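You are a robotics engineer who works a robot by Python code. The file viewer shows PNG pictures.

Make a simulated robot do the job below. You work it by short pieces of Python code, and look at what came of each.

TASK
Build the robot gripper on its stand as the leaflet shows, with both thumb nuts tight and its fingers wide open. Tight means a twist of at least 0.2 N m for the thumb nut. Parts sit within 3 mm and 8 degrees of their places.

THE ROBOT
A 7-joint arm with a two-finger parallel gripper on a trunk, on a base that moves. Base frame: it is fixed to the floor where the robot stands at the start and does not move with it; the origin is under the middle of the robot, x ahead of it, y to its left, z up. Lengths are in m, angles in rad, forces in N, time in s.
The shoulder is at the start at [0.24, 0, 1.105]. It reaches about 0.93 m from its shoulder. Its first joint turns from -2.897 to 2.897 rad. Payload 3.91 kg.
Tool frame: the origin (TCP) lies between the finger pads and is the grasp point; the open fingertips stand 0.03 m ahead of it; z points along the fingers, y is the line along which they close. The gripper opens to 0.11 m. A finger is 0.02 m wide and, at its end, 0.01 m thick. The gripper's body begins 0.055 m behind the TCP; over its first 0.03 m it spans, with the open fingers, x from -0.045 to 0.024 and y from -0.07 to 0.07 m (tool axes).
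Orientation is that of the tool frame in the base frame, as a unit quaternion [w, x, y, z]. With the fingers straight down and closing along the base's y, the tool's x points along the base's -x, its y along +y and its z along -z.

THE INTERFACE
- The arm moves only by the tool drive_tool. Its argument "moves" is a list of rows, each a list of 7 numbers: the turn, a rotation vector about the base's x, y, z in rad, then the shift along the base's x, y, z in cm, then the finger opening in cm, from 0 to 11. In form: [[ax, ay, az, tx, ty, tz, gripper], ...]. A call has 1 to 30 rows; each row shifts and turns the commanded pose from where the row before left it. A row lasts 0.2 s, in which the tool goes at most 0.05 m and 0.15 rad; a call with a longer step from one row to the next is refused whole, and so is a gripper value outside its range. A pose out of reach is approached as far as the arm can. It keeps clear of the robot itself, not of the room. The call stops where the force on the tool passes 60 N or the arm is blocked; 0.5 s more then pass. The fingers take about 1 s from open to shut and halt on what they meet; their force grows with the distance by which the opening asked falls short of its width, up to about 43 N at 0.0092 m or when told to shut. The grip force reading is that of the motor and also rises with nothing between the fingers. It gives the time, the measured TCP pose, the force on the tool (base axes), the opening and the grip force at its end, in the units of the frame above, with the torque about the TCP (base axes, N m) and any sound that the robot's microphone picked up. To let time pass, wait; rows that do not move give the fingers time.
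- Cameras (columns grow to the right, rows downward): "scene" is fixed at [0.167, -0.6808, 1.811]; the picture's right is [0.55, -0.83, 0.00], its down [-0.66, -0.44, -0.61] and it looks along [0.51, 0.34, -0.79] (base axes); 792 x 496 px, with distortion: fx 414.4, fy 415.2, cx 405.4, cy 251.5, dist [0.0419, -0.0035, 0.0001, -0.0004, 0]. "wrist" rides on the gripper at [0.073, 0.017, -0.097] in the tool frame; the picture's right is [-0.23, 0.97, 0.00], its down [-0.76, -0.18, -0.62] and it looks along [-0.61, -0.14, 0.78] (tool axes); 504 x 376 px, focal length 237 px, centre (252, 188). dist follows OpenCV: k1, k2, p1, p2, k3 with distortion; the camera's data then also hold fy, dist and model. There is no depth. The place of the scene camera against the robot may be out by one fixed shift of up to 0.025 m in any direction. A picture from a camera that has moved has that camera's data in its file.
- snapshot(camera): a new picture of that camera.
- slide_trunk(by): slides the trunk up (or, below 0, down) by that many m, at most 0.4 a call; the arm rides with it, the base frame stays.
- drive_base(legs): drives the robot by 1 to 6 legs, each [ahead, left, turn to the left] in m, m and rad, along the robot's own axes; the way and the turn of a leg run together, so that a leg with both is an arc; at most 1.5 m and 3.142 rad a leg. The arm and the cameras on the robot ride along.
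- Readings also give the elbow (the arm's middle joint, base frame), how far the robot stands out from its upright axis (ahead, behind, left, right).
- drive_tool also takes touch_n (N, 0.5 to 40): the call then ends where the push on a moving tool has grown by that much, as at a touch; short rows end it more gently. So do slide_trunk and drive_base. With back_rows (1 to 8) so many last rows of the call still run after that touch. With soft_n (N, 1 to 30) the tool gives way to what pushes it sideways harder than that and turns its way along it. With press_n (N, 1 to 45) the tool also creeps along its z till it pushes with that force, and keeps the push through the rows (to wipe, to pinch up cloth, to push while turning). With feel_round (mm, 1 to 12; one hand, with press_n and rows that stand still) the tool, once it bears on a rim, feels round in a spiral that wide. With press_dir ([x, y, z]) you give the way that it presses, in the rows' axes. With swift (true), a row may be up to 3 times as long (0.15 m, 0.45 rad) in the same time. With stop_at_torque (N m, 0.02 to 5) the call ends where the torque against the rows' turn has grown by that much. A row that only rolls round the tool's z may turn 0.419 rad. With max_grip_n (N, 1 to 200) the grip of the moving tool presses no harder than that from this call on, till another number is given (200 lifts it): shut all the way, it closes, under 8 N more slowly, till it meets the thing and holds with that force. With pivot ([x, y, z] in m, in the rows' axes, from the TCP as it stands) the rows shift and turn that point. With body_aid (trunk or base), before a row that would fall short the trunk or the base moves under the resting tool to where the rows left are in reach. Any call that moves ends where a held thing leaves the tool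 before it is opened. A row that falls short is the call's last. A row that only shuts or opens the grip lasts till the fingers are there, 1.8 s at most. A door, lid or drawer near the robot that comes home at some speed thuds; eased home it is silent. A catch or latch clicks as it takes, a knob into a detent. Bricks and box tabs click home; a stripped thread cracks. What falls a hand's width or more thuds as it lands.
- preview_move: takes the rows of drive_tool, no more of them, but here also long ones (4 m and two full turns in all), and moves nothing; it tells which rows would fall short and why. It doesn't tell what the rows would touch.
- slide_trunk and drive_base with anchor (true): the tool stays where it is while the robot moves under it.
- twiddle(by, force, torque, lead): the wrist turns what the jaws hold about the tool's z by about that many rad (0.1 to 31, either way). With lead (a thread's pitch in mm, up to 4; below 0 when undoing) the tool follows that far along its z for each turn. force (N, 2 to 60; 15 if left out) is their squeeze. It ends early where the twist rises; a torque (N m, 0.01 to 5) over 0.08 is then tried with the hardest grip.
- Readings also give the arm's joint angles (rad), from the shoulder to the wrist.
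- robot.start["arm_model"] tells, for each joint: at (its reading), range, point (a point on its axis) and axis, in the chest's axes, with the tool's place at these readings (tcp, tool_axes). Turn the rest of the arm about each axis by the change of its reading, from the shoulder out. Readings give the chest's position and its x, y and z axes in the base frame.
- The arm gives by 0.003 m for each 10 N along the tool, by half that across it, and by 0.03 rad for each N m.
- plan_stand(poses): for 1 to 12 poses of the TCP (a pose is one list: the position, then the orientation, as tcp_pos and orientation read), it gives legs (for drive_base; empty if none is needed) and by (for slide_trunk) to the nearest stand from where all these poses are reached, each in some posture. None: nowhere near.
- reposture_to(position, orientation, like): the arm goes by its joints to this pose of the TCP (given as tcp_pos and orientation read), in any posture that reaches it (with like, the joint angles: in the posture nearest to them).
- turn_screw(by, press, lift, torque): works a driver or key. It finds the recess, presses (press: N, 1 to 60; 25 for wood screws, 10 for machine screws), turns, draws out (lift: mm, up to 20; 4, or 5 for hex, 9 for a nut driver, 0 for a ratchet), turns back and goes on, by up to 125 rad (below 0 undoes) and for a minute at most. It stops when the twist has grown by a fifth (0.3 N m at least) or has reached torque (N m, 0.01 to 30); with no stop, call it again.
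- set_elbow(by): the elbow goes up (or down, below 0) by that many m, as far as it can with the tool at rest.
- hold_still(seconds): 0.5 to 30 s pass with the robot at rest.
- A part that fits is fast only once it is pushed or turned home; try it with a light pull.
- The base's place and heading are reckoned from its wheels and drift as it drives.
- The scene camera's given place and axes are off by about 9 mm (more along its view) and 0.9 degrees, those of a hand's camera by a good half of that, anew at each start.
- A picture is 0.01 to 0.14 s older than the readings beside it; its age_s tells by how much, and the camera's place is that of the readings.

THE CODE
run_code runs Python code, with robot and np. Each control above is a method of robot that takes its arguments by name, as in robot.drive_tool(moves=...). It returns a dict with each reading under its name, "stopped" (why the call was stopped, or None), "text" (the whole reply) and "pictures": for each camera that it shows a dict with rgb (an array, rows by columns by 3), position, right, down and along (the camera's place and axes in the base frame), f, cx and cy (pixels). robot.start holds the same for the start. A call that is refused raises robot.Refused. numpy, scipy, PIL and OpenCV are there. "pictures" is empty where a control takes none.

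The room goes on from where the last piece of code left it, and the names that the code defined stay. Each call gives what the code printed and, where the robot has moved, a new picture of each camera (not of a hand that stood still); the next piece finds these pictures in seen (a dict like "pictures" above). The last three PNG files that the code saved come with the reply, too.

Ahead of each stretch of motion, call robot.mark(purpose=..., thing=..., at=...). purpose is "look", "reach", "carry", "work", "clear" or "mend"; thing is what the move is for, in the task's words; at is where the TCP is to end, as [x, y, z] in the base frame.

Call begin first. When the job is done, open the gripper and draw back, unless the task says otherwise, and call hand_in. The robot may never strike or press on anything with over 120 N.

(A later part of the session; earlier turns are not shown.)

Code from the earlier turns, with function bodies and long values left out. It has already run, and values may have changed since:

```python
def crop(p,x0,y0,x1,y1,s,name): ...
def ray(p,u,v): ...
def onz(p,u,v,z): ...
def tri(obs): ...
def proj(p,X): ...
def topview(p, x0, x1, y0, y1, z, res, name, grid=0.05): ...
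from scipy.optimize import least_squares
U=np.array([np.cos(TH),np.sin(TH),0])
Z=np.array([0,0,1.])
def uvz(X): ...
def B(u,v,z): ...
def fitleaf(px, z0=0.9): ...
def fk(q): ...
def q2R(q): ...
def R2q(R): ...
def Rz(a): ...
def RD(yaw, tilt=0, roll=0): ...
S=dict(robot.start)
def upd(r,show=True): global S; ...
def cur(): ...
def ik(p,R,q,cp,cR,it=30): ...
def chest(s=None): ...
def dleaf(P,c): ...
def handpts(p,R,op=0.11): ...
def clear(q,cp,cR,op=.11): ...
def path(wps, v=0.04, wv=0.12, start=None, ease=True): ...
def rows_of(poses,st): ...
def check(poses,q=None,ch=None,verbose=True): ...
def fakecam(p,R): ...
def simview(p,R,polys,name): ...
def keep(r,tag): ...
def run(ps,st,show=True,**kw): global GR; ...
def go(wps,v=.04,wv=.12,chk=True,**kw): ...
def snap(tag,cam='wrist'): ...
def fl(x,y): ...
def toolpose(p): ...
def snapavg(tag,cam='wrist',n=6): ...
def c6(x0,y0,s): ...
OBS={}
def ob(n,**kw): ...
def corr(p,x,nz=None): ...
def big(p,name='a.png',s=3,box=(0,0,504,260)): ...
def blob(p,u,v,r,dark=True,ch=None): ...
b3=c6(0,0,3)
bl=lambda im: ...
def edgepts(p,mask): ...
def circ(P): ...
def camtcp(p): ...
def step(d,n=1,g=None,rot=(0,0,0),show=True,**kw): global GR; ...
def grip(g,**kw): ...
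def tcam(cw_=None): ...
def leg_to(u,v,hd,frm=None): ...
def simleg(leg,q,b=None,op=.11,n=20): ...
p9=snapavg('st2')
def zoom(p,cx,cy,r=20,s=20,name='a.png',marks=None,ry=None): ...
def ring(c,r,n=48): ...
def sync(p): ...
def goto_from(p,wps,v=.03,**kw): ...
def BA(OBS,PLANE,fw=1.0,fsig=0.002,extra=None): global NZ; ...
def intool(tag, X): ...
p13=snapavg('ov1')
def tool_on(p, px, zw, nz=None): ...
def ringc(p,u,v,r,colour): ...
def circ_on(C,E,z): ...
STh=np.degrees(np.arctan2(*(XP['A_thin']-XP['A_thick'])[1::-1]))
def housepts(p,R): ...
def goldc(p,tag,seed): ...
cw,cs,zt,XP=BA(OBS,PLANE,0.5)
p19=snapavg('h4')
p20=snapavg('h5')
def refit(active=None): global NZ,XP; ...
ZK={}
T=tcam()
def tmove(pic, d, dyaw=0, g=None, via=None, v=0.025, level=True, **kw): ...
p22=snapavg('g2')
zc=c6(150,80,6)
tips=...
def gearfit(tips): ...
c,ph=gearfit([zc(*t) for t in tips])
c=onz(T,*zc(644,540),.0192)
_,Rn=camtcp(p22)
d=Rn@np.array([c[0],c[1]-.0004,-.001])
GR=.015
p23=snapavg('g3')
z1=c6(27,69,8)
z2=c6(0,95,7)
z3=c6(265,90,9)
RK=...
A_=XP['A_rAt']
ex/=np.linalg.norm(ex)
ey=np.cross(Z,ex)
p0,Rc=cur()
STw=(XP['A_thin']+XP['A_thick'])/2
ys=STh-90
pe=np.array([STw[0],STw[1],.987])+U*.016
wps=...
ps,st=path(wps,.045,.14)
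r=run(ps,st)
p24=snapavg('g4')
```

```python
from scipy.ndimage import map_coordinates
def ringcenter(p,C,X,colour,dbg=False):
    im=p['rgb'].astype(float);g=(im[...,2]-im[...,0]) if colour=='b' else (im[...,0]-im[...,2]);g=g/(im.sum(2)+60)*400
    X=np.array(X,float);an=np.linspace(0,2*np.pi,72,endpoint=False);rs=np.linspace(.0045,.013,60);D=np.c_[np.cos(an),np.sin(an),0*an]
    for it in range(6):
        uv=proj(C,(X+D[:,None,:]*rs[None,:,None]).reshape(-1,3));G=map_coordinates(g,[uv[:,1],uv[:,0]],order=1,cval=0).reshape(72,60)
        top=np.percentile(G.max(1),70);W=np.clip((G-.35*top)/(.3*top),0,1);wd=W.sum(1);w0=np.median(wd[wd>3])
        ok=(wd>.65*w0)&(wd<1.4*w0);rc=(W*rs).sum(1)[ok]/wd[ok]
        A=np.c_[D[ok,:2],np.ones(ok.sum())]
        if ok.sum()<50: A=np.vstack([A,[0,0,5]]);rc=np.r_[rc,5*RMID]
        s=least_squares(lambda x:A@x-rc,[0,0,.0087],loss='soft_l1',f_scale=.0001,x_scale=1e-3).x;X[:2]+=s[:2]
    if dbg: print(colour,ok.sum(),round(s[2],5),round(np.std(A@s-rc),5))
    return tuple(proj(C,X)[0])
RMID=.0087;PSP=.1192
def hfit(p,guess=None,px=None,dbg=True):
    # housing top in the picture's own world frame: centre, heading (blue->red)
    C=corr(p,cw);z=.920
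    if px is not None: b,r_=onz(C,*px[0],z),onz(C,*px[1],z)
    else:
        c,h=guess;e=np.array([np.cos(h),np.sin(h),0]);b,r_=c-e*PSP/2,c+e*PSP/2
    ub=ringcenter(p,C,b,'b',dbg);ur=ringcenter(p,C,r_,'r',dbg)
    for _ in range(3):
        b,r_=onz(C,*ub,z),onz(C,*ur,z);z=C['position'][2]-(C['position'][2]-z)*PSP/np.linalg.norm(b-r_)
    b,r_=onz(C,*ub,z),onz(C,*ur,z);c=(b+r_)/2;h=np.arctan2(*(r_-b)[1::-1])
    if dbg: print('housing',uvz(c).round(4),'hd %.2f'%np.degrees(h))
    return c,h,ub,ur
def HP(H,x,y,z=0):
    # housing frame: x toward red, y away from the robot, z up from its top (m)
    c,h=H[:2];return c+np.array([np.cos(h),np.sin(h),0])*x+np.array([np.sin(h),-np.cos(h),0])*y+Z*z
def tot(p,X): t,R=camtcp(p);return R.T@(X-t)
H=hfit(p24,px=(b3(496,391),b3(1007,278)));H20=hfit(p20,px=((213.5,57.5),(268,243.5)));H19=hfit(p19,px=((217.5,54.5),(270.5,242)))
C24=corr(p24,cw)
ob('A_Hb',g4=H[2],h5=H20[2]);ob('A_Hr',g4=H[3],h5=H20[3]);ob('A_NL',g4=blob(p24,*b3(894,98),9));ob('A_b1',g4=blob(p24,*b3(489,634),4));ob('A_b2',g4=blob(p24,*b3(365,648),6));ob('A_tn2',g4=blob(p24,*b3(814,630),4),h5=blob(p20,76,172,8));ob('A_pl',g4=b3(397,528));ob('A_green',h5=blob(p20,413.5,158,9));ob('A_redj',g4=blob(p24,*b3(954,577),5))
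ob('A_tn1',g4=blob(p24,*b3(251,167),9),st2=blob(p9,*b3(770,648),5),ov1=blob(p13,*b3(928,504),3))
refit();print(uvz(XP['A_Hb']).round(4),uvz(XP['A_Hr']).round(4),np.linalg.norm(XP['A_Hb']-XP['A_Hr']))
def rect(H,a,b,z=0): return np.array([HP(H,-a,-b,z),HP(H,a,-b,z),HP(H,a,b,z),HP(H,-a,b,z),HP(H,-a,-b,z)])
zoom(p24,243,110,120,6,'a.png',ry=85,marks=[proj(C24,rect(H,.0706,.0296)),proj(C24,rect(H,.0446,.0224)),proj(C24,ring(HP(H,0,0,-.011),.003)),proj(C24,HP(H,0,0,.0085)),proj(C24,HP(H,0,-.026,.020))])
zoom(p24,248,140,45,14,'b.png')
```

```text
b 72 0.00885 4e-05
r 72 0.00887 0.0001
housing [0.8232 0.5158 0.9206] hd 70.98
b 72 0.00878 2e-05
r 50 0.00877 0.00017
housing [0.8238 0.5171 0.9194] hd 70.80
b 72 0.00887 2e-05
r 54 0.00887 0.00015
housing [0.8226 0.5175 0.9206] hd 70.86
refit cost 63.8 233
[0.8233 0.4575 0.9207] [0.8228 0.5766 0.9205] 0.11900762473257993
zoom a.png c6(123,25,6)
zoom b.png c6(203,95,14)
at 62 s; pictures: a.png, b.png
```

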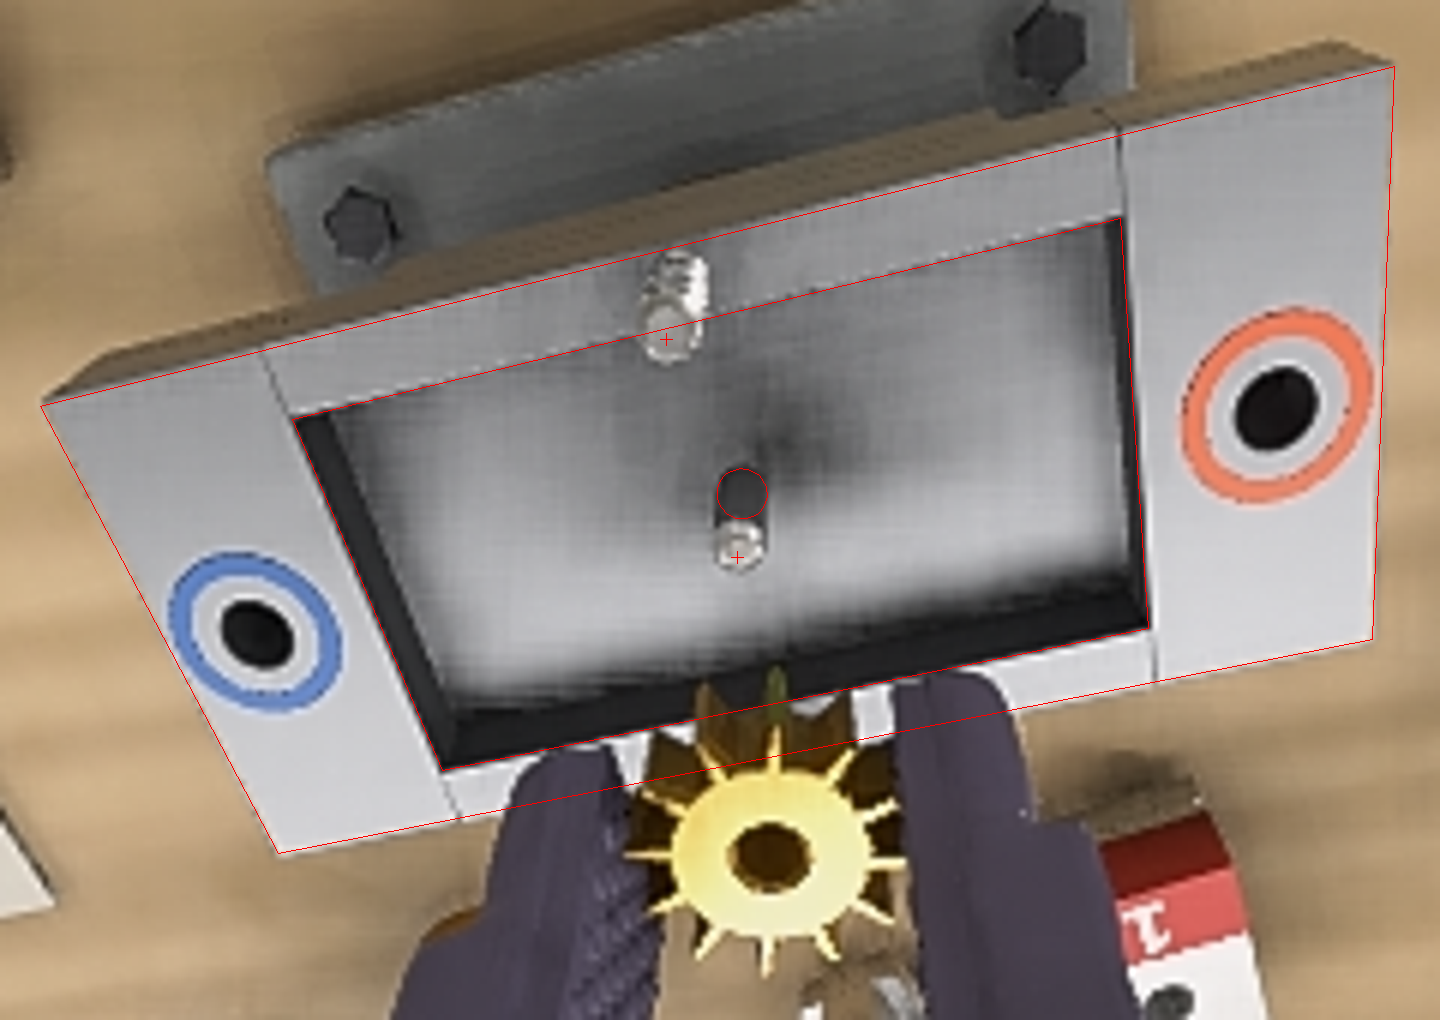

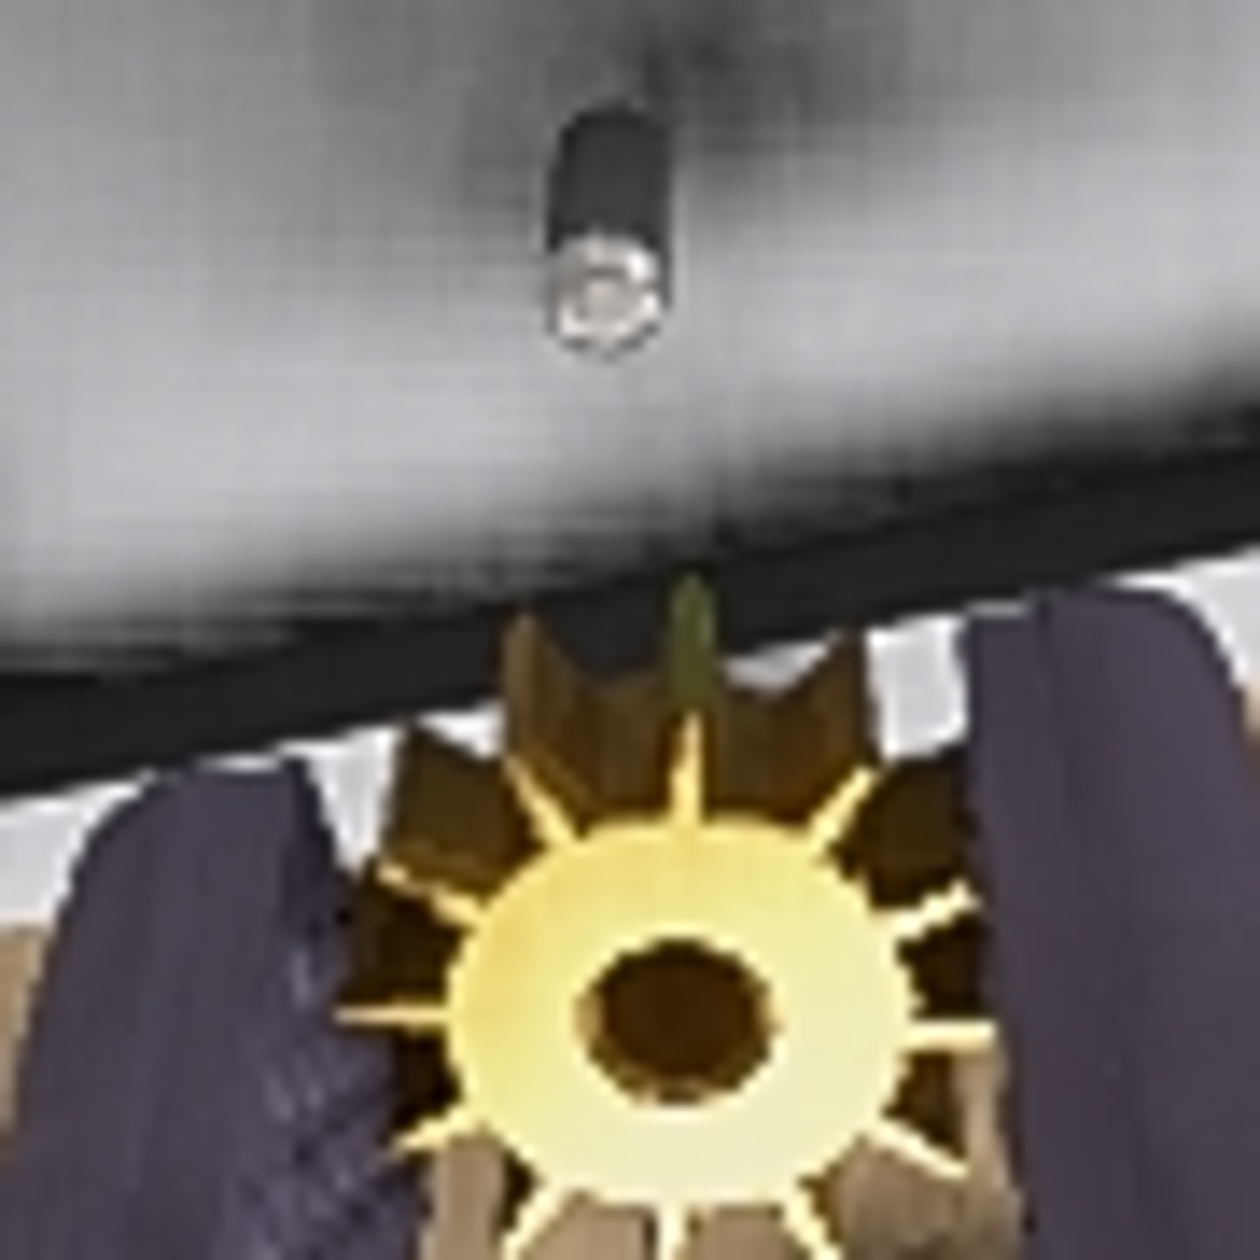

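```python
print(camtcp(p22)[0],camtcp(p23)[0])
gb=onz(T,*c6(203,95,14)(678,1022),.0208);print(gb)
def place_delta(p,Xw,tp):
    # world shift that brings the held point tp (tool frame) to Xw with the tool upright
    t,R=camtcp(p);yaw=np.degrees(np.arctan2(-R[1,0],-R[0,0]));return Xw-RD(yaw)@tp,yaw
t,R=camtcp(p24);Rt=RD(np.degrees(H[1])-90)
pt=HP(H,0,0,.0065+.011+.006)-Rt@gb
ps,st=path([(pt+[0,0,.01],Rt,.015),(pt,Rt,.015)],.012,start=(t,R,GR));ps.append(ps[-1]);r=run(ps,st)
p25=snapavg('g5');H=hfit(p25,H[:2]);print(tot(p25,HP(H,0,0,.0065)),gb);big(p25)
```

```text
[ 1.24200566 -0.11930476  0.8797017 ] [ 1.24572038 -0.1190195   0.88077303]
[-6.61219301e-05  7.22006329e-05  2.08000000e-02]
tcp [0.9492 0.2122 0.9649] uv [0.8248 0.5154 0.9649] F [-0.8, 0.0, -0.3] M [-0.02, 0.0, 0.01] w 0.0257 gf 23.5 stop None t 63.1
b 72 0.00877 4e-05
r 69 0.0088 0.00021
housing [0.8237 0.5165 0.9199] hd 71.01
[8.63437513e-05 1.45794882e-03 3.92269360e-02] [-6.61219301e-05  7.22006329e-05  2.08000000e-02]
at 63 s; pictures: scene, wrist, a.png
```

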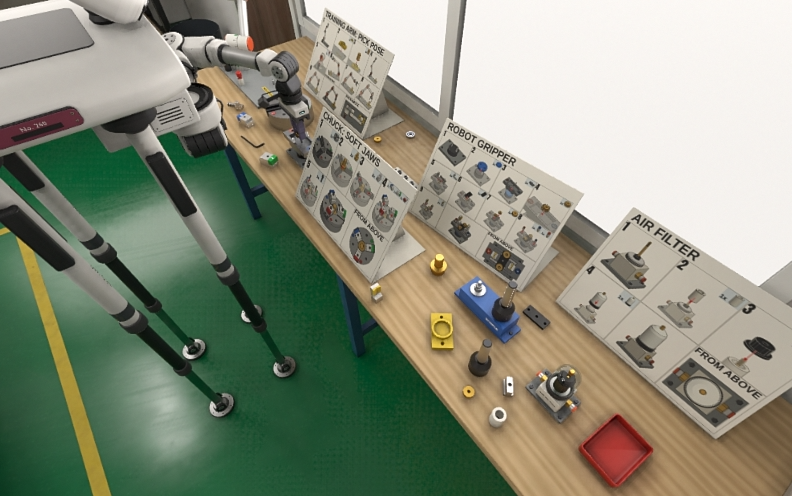

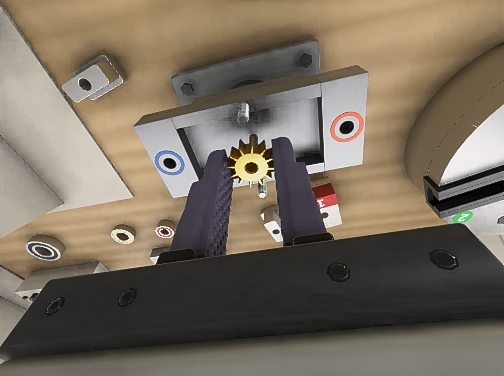

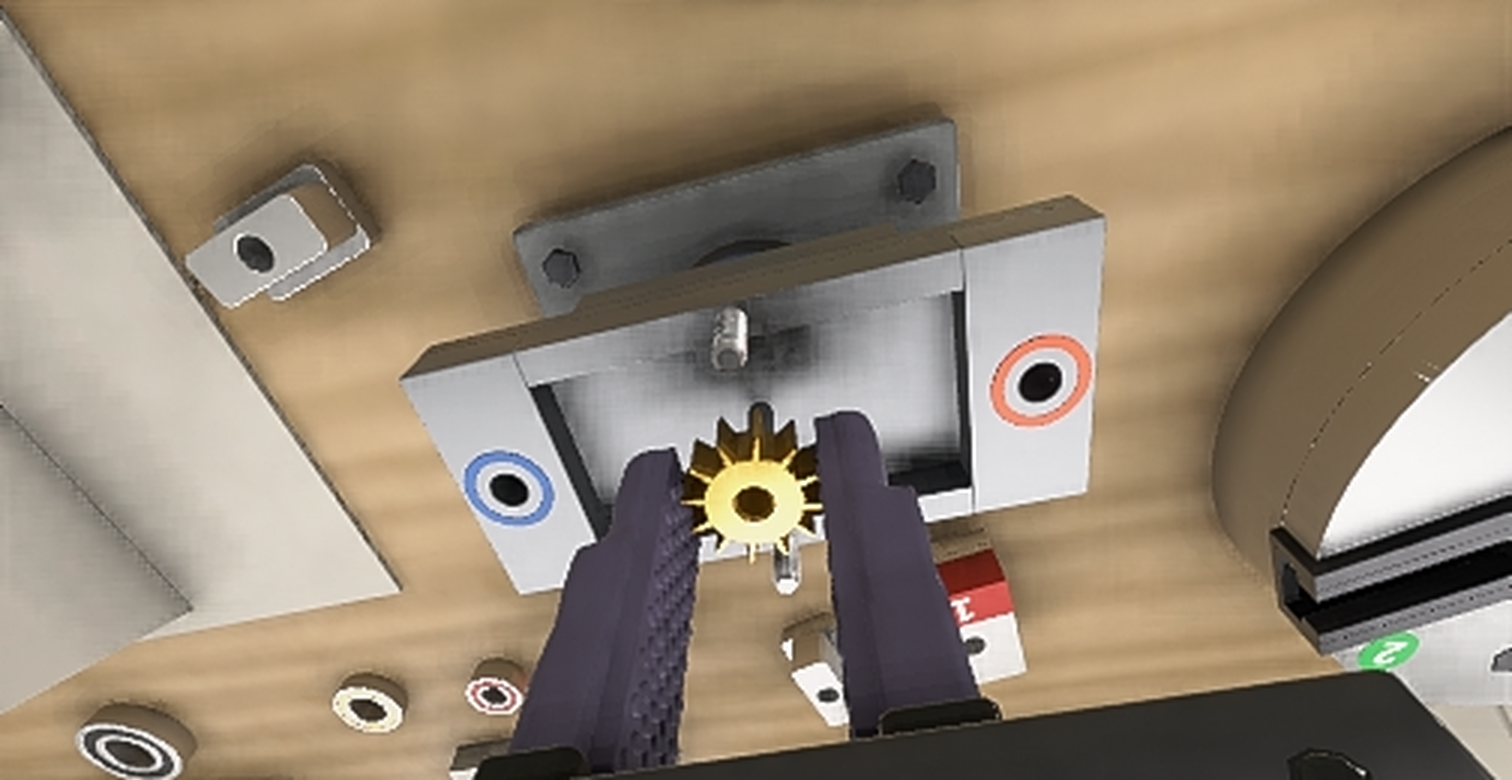

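```python
def lower(pic,dxy,fast,slow,dz=.0012,touch=6,dyaw=0):
    _,Rn=camtcp(pic);d=Rn@np.array([dxy[0],dxy[1],0]);n=max(1,int(np.ceil(fast/.005)))
    rows=[[0,0,np.radians(dyaw)/n,d[0]*100/n,d[1]*100/n,-fast*100/n,GR*100]]*n+[[0,0,0,0,0,-dz*100,GR*100]]*int(np.ceil(slow/dz))
    r=upd(robot.drive_tool(moves=[[float(a) for a in x] for x in rows],touch_n=touch))
    if 'sound' in r['text'].lower() or 'hear' in r['text'].lower(): print(r['text'])
    return r
r=lower(p25,(.0001,.0014),.003,.027,dz=.0015)
p26=snapavg('g6');H=hfit(p26,H[:2]);print(tot(p26,HP(H,0,0,-.011)));big(p26)
```

```text
tcp [0.9494 0.2138 0.9388] uv [0.8245 0.517  0.9388] F [-0.3, 0.2, -0.1] M [0.01, -0.04, -0.02] w 0.0257 gf 23.0 stop stopped in row 19: the force on the tool changed by as much as was asked; the commanded pose now lies on the row's line, as far along as the tool got t 67.6
b 72 0.00891 5e-05
r 72 0.00895 0.00025
housing [0.8227 0.5157 0.921 ] hd 71.10
[ 7.34549948e-04 -1.83466824e-05  3.01928860e-02]
at 68 s; pictures: scene, wrist, a.png
```

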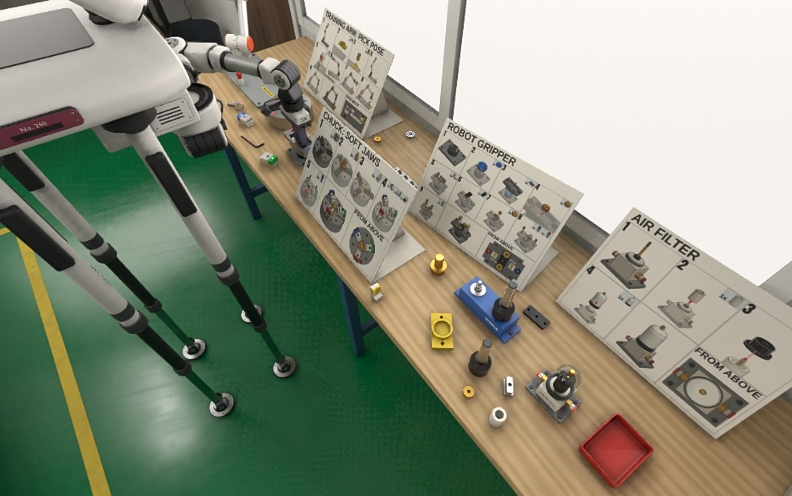

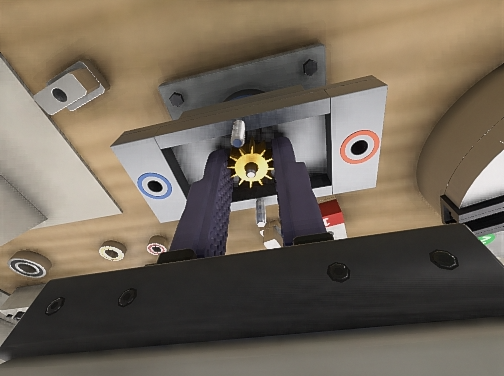

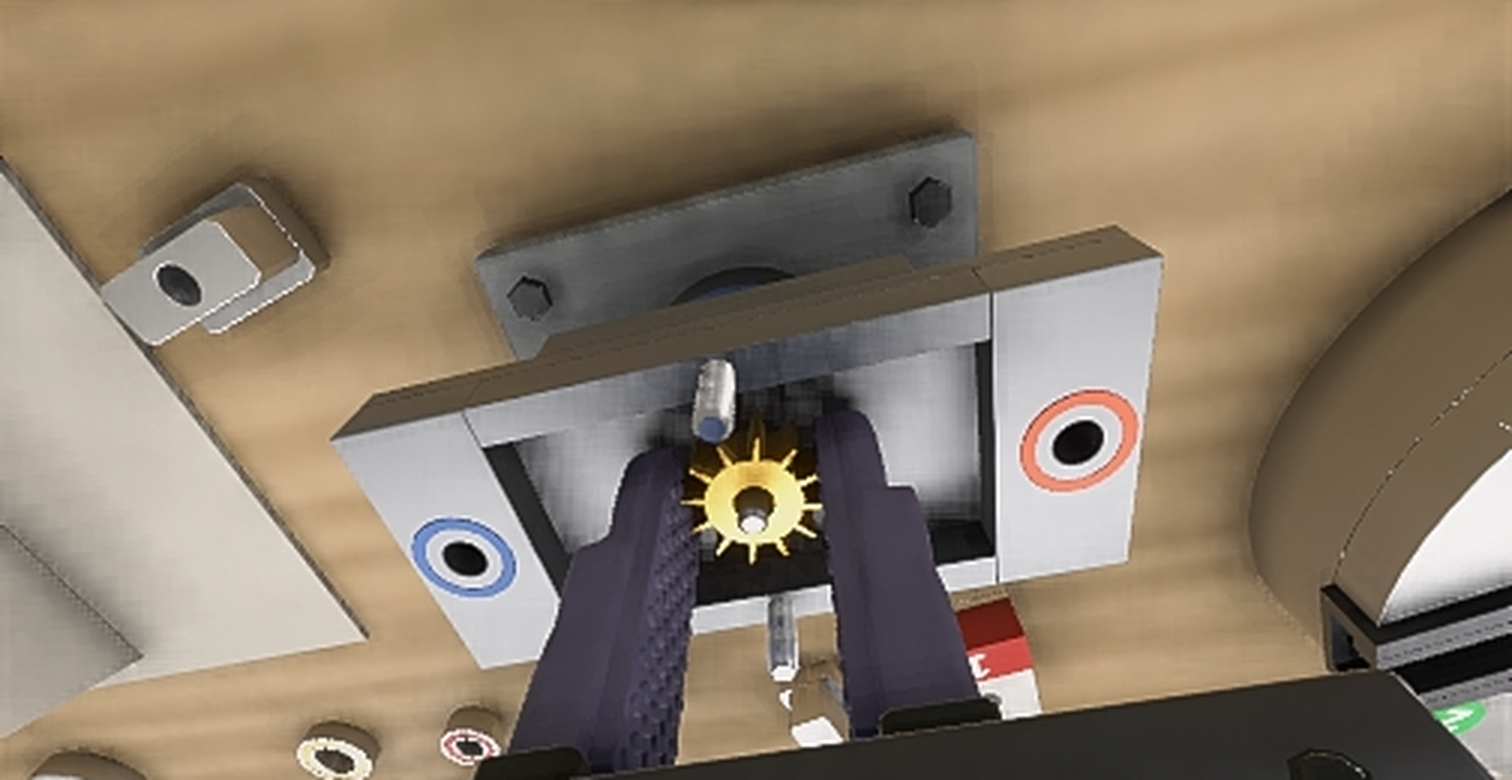

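```python
robot.mark(purpose='clear',thing='pinion',at=[.949,.214,.99])
r=grip(.036)
p27=snapavg('g7');H=hfit(p27,H[:2]);zoom(p27,251,165,40,14,'a.png')
p0,Rc=cur()
post1=np.mean([XP['A_rQ%d'%i] for i in(1,2,3,4)],0);print(uvz(post1))
Rk=RD(114.1,-20)
pg1=np.array([post1[0],post1[1],.85+.0255])-Rk@np.array([0,0,.028])
pv=pg1+[0,0,.06]
wps=[(p0+[0,0,.04],Rc,.036),(B(.89,.49,1.03),RD(5),.036),(B(1.03,.37,1.03),RD(70,-8),.034),(pv+B(-.03,.025,.035),RD(108,-18),.03),(pv,Rk,.03)]
ps,st=path(wps,.045,.14);q=check(ps)
ps2,_=path([(pg1,Rk,.03)],start=(pv,Rk,.03));check(ps2,q)
print(robot.preview_move(moves=rows_of(ps+ps2,st))['text'])
```

```text
tcp [0.9494 0.2138 0.9388] uv [0.8245 0.517  0.9388] F [-0.2, 0.3, -0.2] M [-0.02, 0.0, 0.04] w 0.0359 gf 0.2 stop None t 68.3
b 72 0.00882 5e-05
r 71 0.00886 0.00027
housing [0.8227 0.5157 0.921 ] hd 71.11
zoom a.png c6(211,125,14)
[1.2117096  0.23623984 0.88386185]
20 rows; clear {'upper': (0.101, 'chuck'), 'fore': (0.1, 'chuck'), 'wrist': (0.08, 'chuck'), 'hand': (0.024, 'chuck')} ikerr 0.0000 lim 0.08 q [-0.3   1.81  1.79  1.14  1.26  1.12  0.01] elbow uv [0.88 0.53 1.18]
3 rows; clear {'upper': (0.094, 'chuck'), 'fore': (0.088, 'arm'), 'wrist': (0.128, 'grip'), 'hand': (0.106, 'grip')} ikerr 0.0000 lim 0.37 q [-0.29  1.73  1.85  1.15  1.31  1.04 -0.01] elbow uv [0.89 0.53 1.15]
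every row is in reach
at 68 s; pictures: scene, wrist, a.png
```

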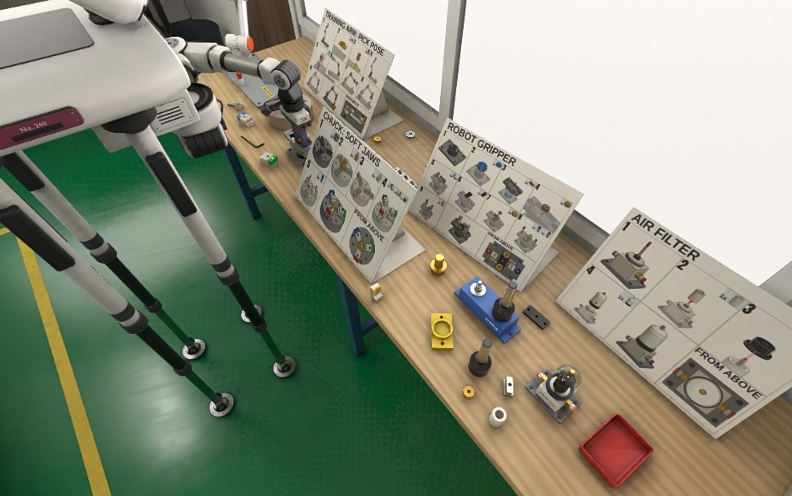

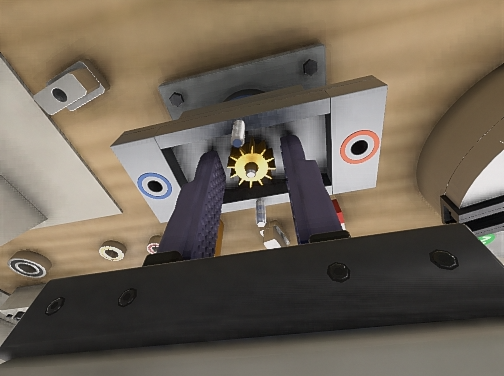

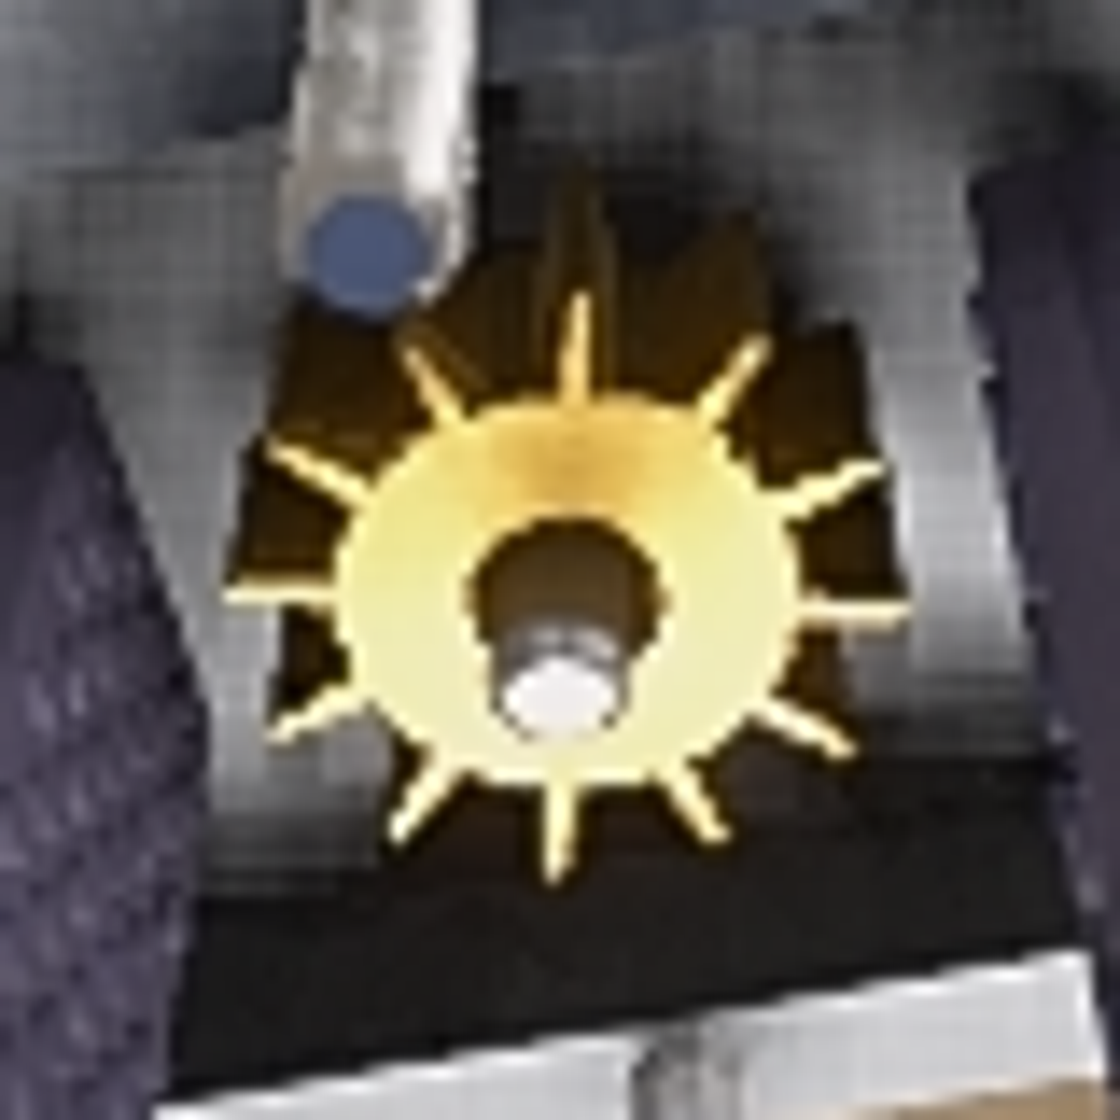

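```python
wps=[(p0+[0,0,.04],Rc,.036),(B(.90,.505,1.02),RD(-12),.036),(B(1.02,.39,1.02),RD(35,-4),.034),(B(1.11,.31,1.0),RD(85,-12),.032),(pv+B(-.025,.02,.025),RD(110,-19),.03),(pv,Rk,.03)]
ps,st=path(wps,.045,.14);ps.append(ps[-1]);q=check(ps)
def safe(ps,lim=.03):
    q=np.array(S['joint angles']);cp,cR=chest();m=9
    for pp,RR,g in ps:
        q,e=ik(pp,RR,q,cp,cR);o,_=clear(q,cp,cR,g);m=min(m,min(v[0] for v in o.values()))
    assert m>lim,('clearance',m)
safe(ps)
robot.mark(purpose='reach',thing='first rack',at=list(map(float,pg1)))
r=run(ps,st);print(r['joint angles'],uvz(r['elbow']))
p28=snapavg('r1');big(p28)
```

```text
22 rows; clear {'upper': (0.1, 'chuck'), 'fore': (0.099, 'chuck'), 'wrist': (0.096, 'chuck'), 'hand': (0.047, 'chuck')} ikerr 0.0000 lim 0.08 q [-0.3   1.78  1.75  1.14  1.3   1.15  0.  ] elbow uv [0.88 0.53 1.17]
tcp [ 1.2174 -0.1691  0.9621] uv [1.2044 0.2449 0.9621] F [0.0, 0.2, 0.3] M [-0.01, -0.01, 0.01] w 0.0309 gf 0.0 stop None t 73.1
[-0.311, 1.768, 1.73, 1.15, 1.33, 1.155, -0.003] [0.88613589 0.53491071 1.1674    ]
at 73 s; pictures: scene, wrist, a.png
```

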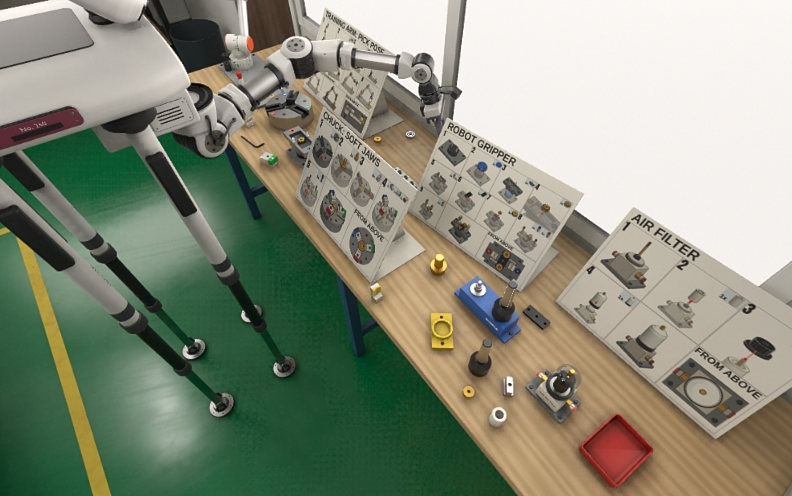

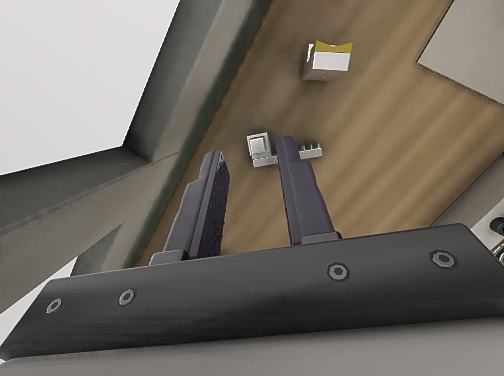

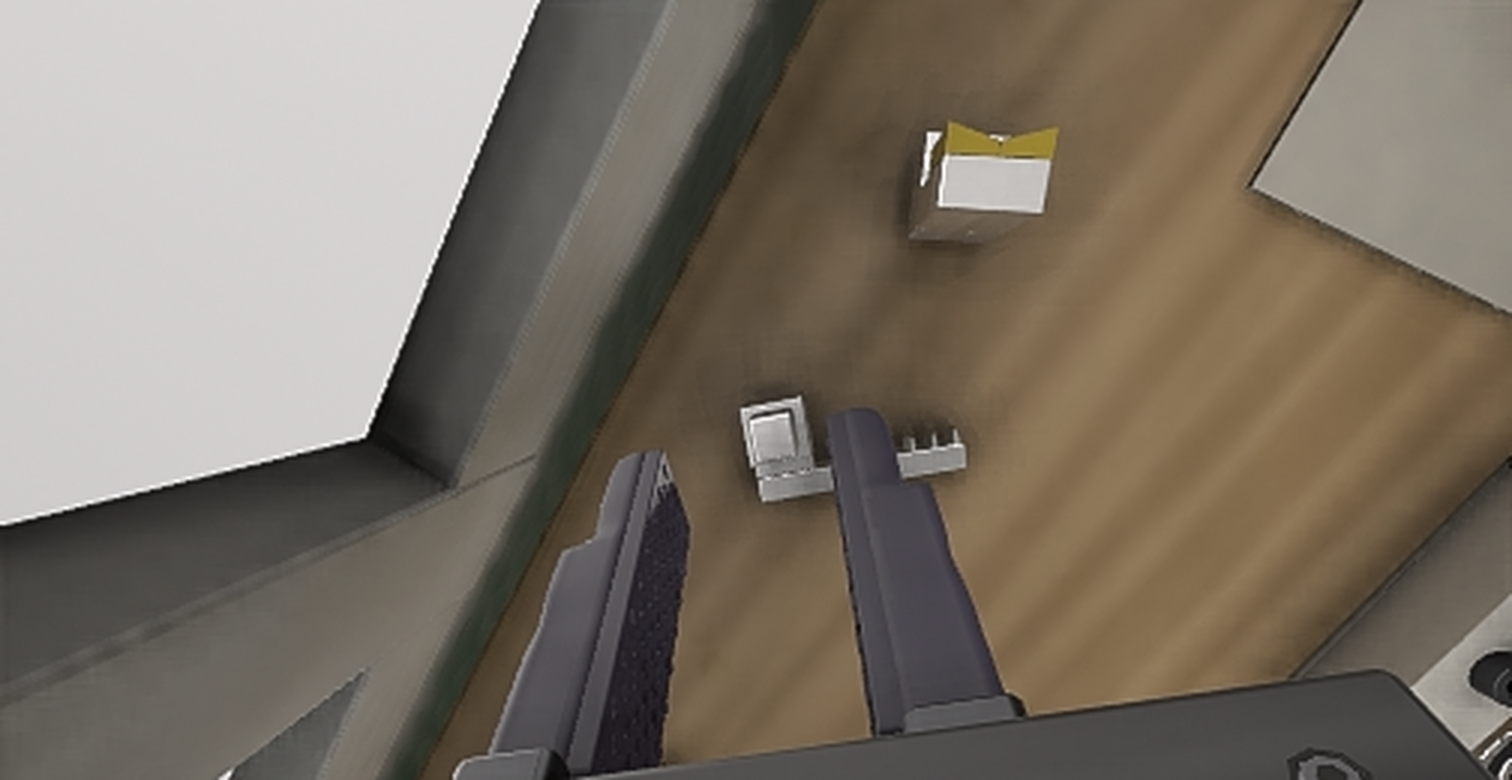

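```python
zoom(p28,283,148,48,14,'a.png',ry=30);zoom(p28,328,60,34,18,'b.png',ry=28)
```

```text
zoom a.png c6(235,118,14)
zoom b.png c6(294,32,18)
at 73 s; pictures: a.png, b.png
```

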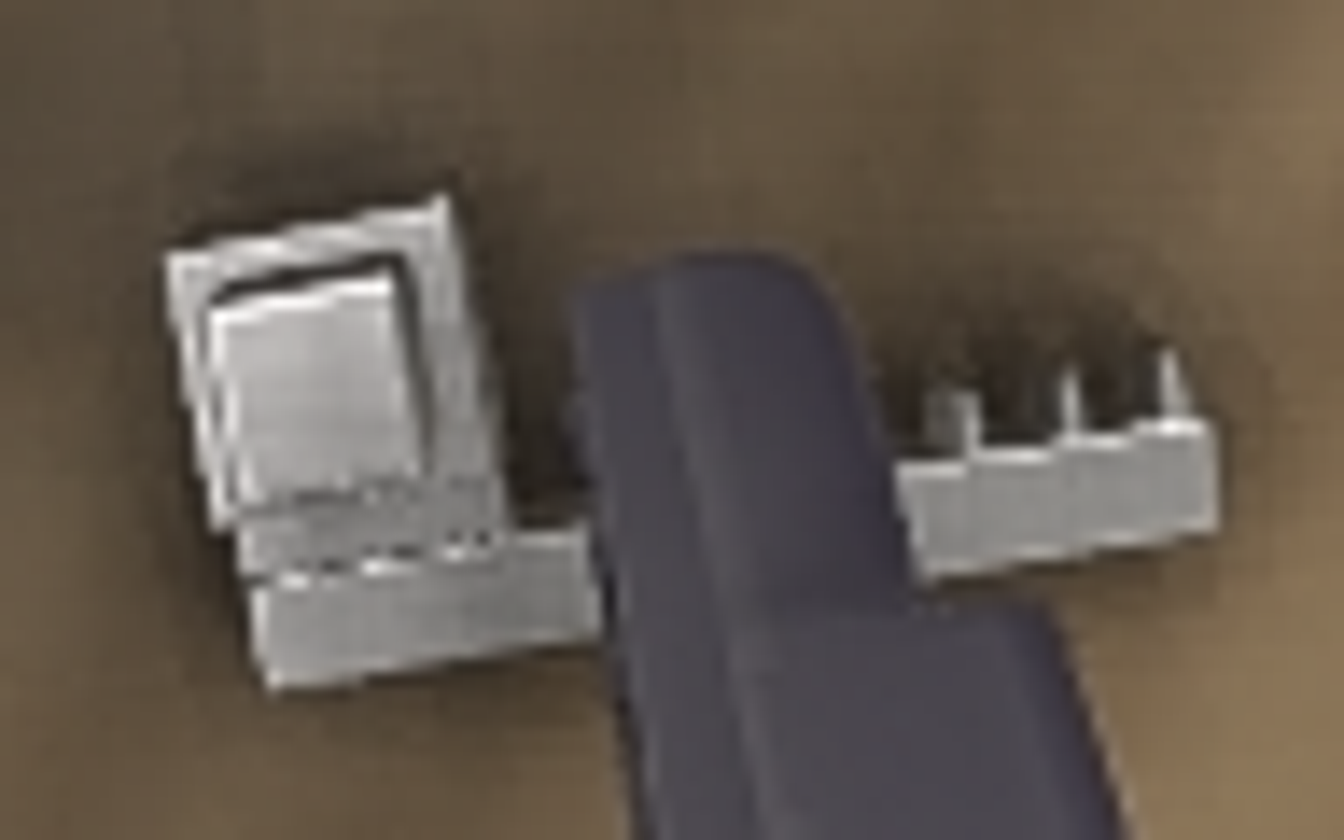

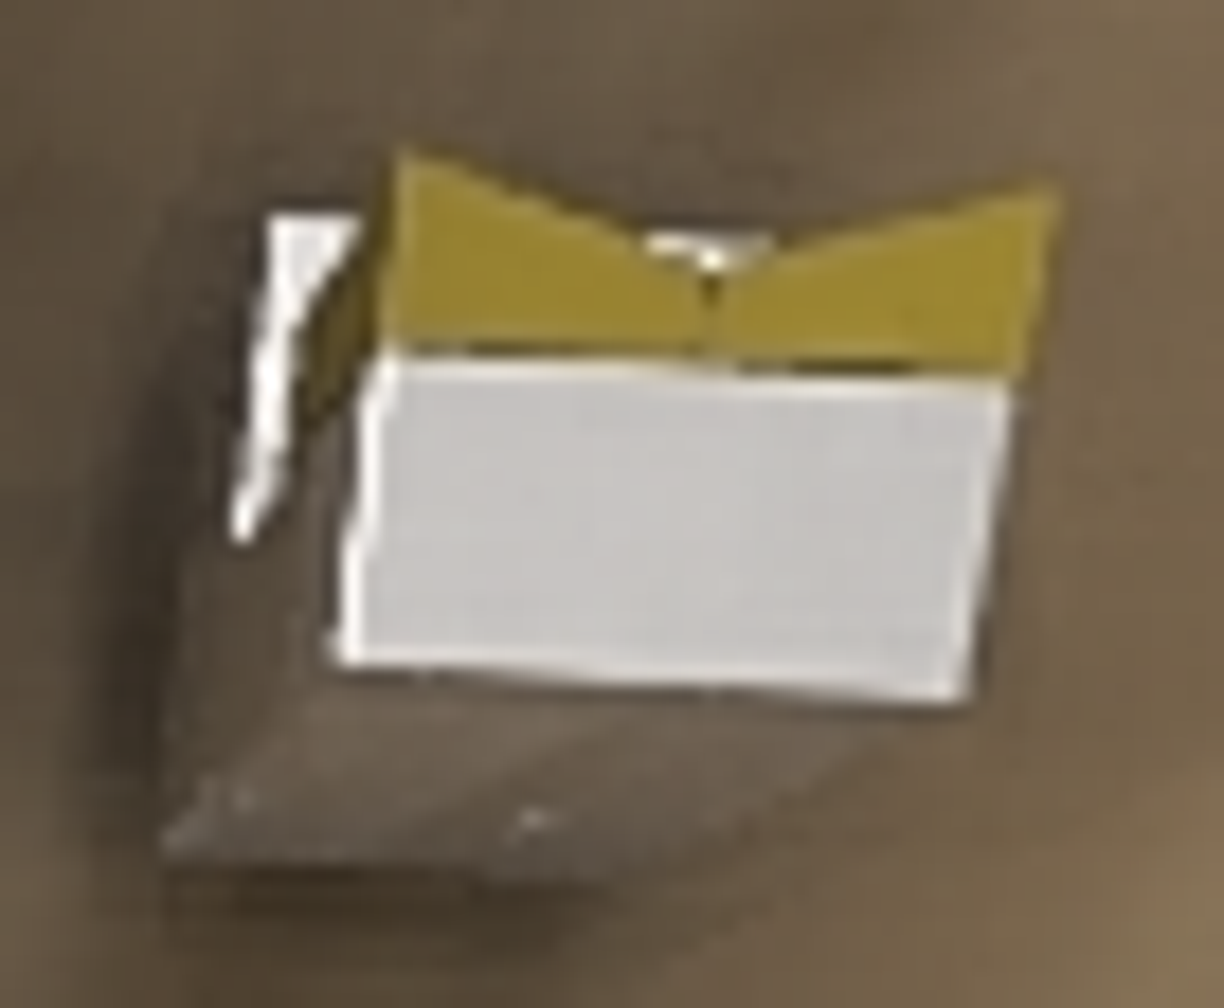

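```python
z4=c6(235,118,14);z5=c6(294,32,18)
for n,px in dict(At=(1222,528),Ai=(1216,420),Bt=(270,693),t1=(1171,347),P3=(163,255),P4=(447,196),P2=(214,528),Q3=(209,309),Q4=(391,270),Q2=(243,512),Q1=(422,480)).items(): ob('A_r'+n,r1=z4(*px))
for n,px in dict(Ft1=(968,703),Ft2=(336,664),Fy1=(1062,186),Fy2=(400,150),Fb2=(160,856)).items(): ob('A_r'+n,r1=z5(*px))
ob('A_rFm1',r1=z5(1014,384),g1=z1(63,820));ob('A_rFm2',r1=z5(378,352),g1=z1(320,962));ob('A_rFs2',r1=z5(270,212),g1=z1(470,818))
ob('A_gpl',r1=b3(1250,186),ov2=b3(874,655));ZK['A_gpl']=.852
refit()
A_=XP['A_rAt'];ex=XP['A_rBt']-A_;ex[2]=0;ex/=np.linalg.norm(ex);ey=np.cross(Z,ex)
print('rack heading',np.degrees(np.arctan2(ex[1],ex[0])),NZ['r1'].round(4))
for n in RK:
    if n[0]!='F':X=XP['A_r'+n];print(n,uvz(X).round(4),np.round([(X-A_)@ex*1e3,(X-A_)@ey*1e3,(X[2]-.85)*1e3],1))
F0=(XP['A_rFt1']+XP['A_rFt2'])/2;fx=XP['A_rFt2']-XP['A_rFt1'];fx[2]=0;fx/=np.linalg.norm(fx);fy=-np.cross(Z,fx)
print('finger faces',np.degrees(np.arctan2(fy[1],fy[0])))
for n in['Ft1','Ft2','Fm1','Fm2','Fy1','Fy2','Fb1','Fb2','Fs2']:
    X=XP['A_r'+n];print(n,uvz(X).round(4),np.round([(X-F0)@fx*1e3,(X-F0)@fy*1e3,(X[2]-.85)*1e3],1))
```

```text
refit cost 75.6 270
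rack heading 23.173476393008578 [ 0.0006 -0.0005  0.     -0.0004 -0.0008 -0.0008]
At [1.157  0.2167 0.8607] [ 0.   0.  10.7]
Ab [1.157  0.2176 0.85  ] [ 0.5  0.6 -0. ]
Bt [1.2029 0.2589 0.8607] [62.3  0.  10.7]
Bb [1.2028 0.2586 0.85  ] [62.1 -0.1  0. ]
t1 [1.1666 0.2093 0.8607] [  2.  -11.9  10.7]
t6 [1.1902 0.2303 0.8601] [ 33.6 -12.5  10.1]
P1 [1.1985 0.2376 0.8714] [ 44.6 -12.7  21.4]
P2 [1.2119 0.2491 0.8706] [ 62.3 -13.3  20.6]
P3 [1.2233 0.2364 0.8709] [ 62.1 -30.4  20.9]
P4 [1.2103 0.2243 0.8706] [ 44.4 -30.5  20.6]
Q1 [1.2034 0.2372 0.8843] [ 48.  -16.3  34.3]
Q2 [1.2114 0.2448 0.8839] [ 59.1 -16.1  33.9]
Q3 [1.2193 0.2359 0.8839] [ 58.9 -28.   33.9]
Q4 [1.2113 0.2283 0.8837] [ 47.8 -28.2  33.7]
Ai [1.1618 0.2116 0.8609] [ 0.1 -7.  10.9]
finger faces -81.96214467775047
Ft1 [1.1883 0.1626 0.9051] [-10.9  -0.   55.1]
Ft2 [1.2077 0.1727 0.9052] [10.9 -0.  55.2]
Fm1 [1.193  0.154  0.9057] [-10.8   9.8  55.7]
Fm2 [1.2122 0.1641 0.9056] [11.   9.7 55.6]
Fy1 [1.1953 0.1483 0.9051] [-11.3  15.9  55.1]
Fy2 [1.215  0.1587 0.9056] [11.  15.8 55.6]
Fb1 [1.1882 0.1631 0.85  ] [-10.8  -0.5  -0. ]
Fb2 [1.2078 0.173  0.8502] [11.2 -0.3  0.2]
Fs2 [1.2179 0.1531 0.8699] [11.  22.  19.9]
at 73 s; pictures: none, as the robot has not moved
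```

```python
RM=dict(At=(0,0,10.7),Ai=(0,-7,10.7),Bt=(62.3,0,10.7),Ab=(0,0,0),Bb=(62.3,0,0),t1=(2.2,-12,10.7),t6=(33.6,-12,10.7),P1=(44.5,-13.3,20.7),P2=(62.3,-13.3,20.7),P3=(62.3,-30.5,20.7),P4=(44.5,-30.5,20.7),Q1=(47.8,-16.2,33.9),Q2=(59,-16.2,33.9),Q3=(59,-28.1,33.9),Q4=(47.8,-28.1,33.9))
def mpose(X0,h,m): return np.array(X0)+np.atleast_2d(np.array(m,float))@Rz(h).T*1e-3
def fitmodel(C,model,obs,X0,h,zfix=None):
    M=np.array([model[n] for n in obs],float);uv=np.array(list(obs.values()))
    f=lambda x:np.r_[(proj(C,mpose(x[:3],x[3],M))-uv).ravel(),0 if zfix is None else (x[2]-zfix)/.002]
    s=least_squares(f,np.r_[X0,h],x_scale=1e-3,loss='soft_l1',f_scale=.5);print('fit',uvz(s.x[:3]).round(4),'hd %.2f'%np.degrees(s.x[3]),'rms %.2f'%np.sqrt(np.mean(s.fun**2)))
    return s.x[:3],s.x[3]
def rackwire(C,X0,h):
    L=[['At','Bt','Bb','Ab','At','Ai'],['P1','P2','P3','P4','P1'],['Q1','Q2','Q3','Q4','Q1']]
    out=[proj(C,mpose(X0,h,[RM[n] for n in l])) for l in L]
    out+=[proj(C,mpose(X0,h,[(2.2+6.283*k,-7,10.7),(2.2+6.283*k,-12,10.7)])) for k in range(6)]
    return out
C28=corr(p28,cw)
RX,Rh=fitmodel(C28,RM,{n:OBS['A_r'+n]['r1'] for n in['At','Ai','Bt','t1','P2','P3','P4','Q1','Q2','Q3','Q4']},A_-Z*.0107,.4,zfix=.85)
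Rk=RD(np.degrees(Rh)+90,-20)
tip=mpose(RX,Rh,(53.4,-22.1-1.8,25.0))[0];pg1=tip-Rk@[0,0,.03]
t,R=camtcp(p28);ps,st=path([(pg1,Rk,.03)],.02,start=(t,R,GR));ps.append(ps[-1]);safe(ps);r=run(ps,st)
p29=snapavg('r2');C29=corr(p29,cw);zoom(p29,275,175,70,10,'a.png',ry=50,marks=rackwire(C29,RX,Rh))
```

```text
fit [1.156  0.2169 0.8502] hd 23.20 rms 0.22
tcp [ 1.2178 -0.1733  0.9048] uv [1.2062 0.241  0.9048] F [-0.3, -0.1, 0.9] M [0.0, 0.04, 0.01] w 0.0309 gf 0.1 stop None t 74.3
zoom a.png c6(205,125,10)
at 74 s; pictures: scene, wrist, a.png
```

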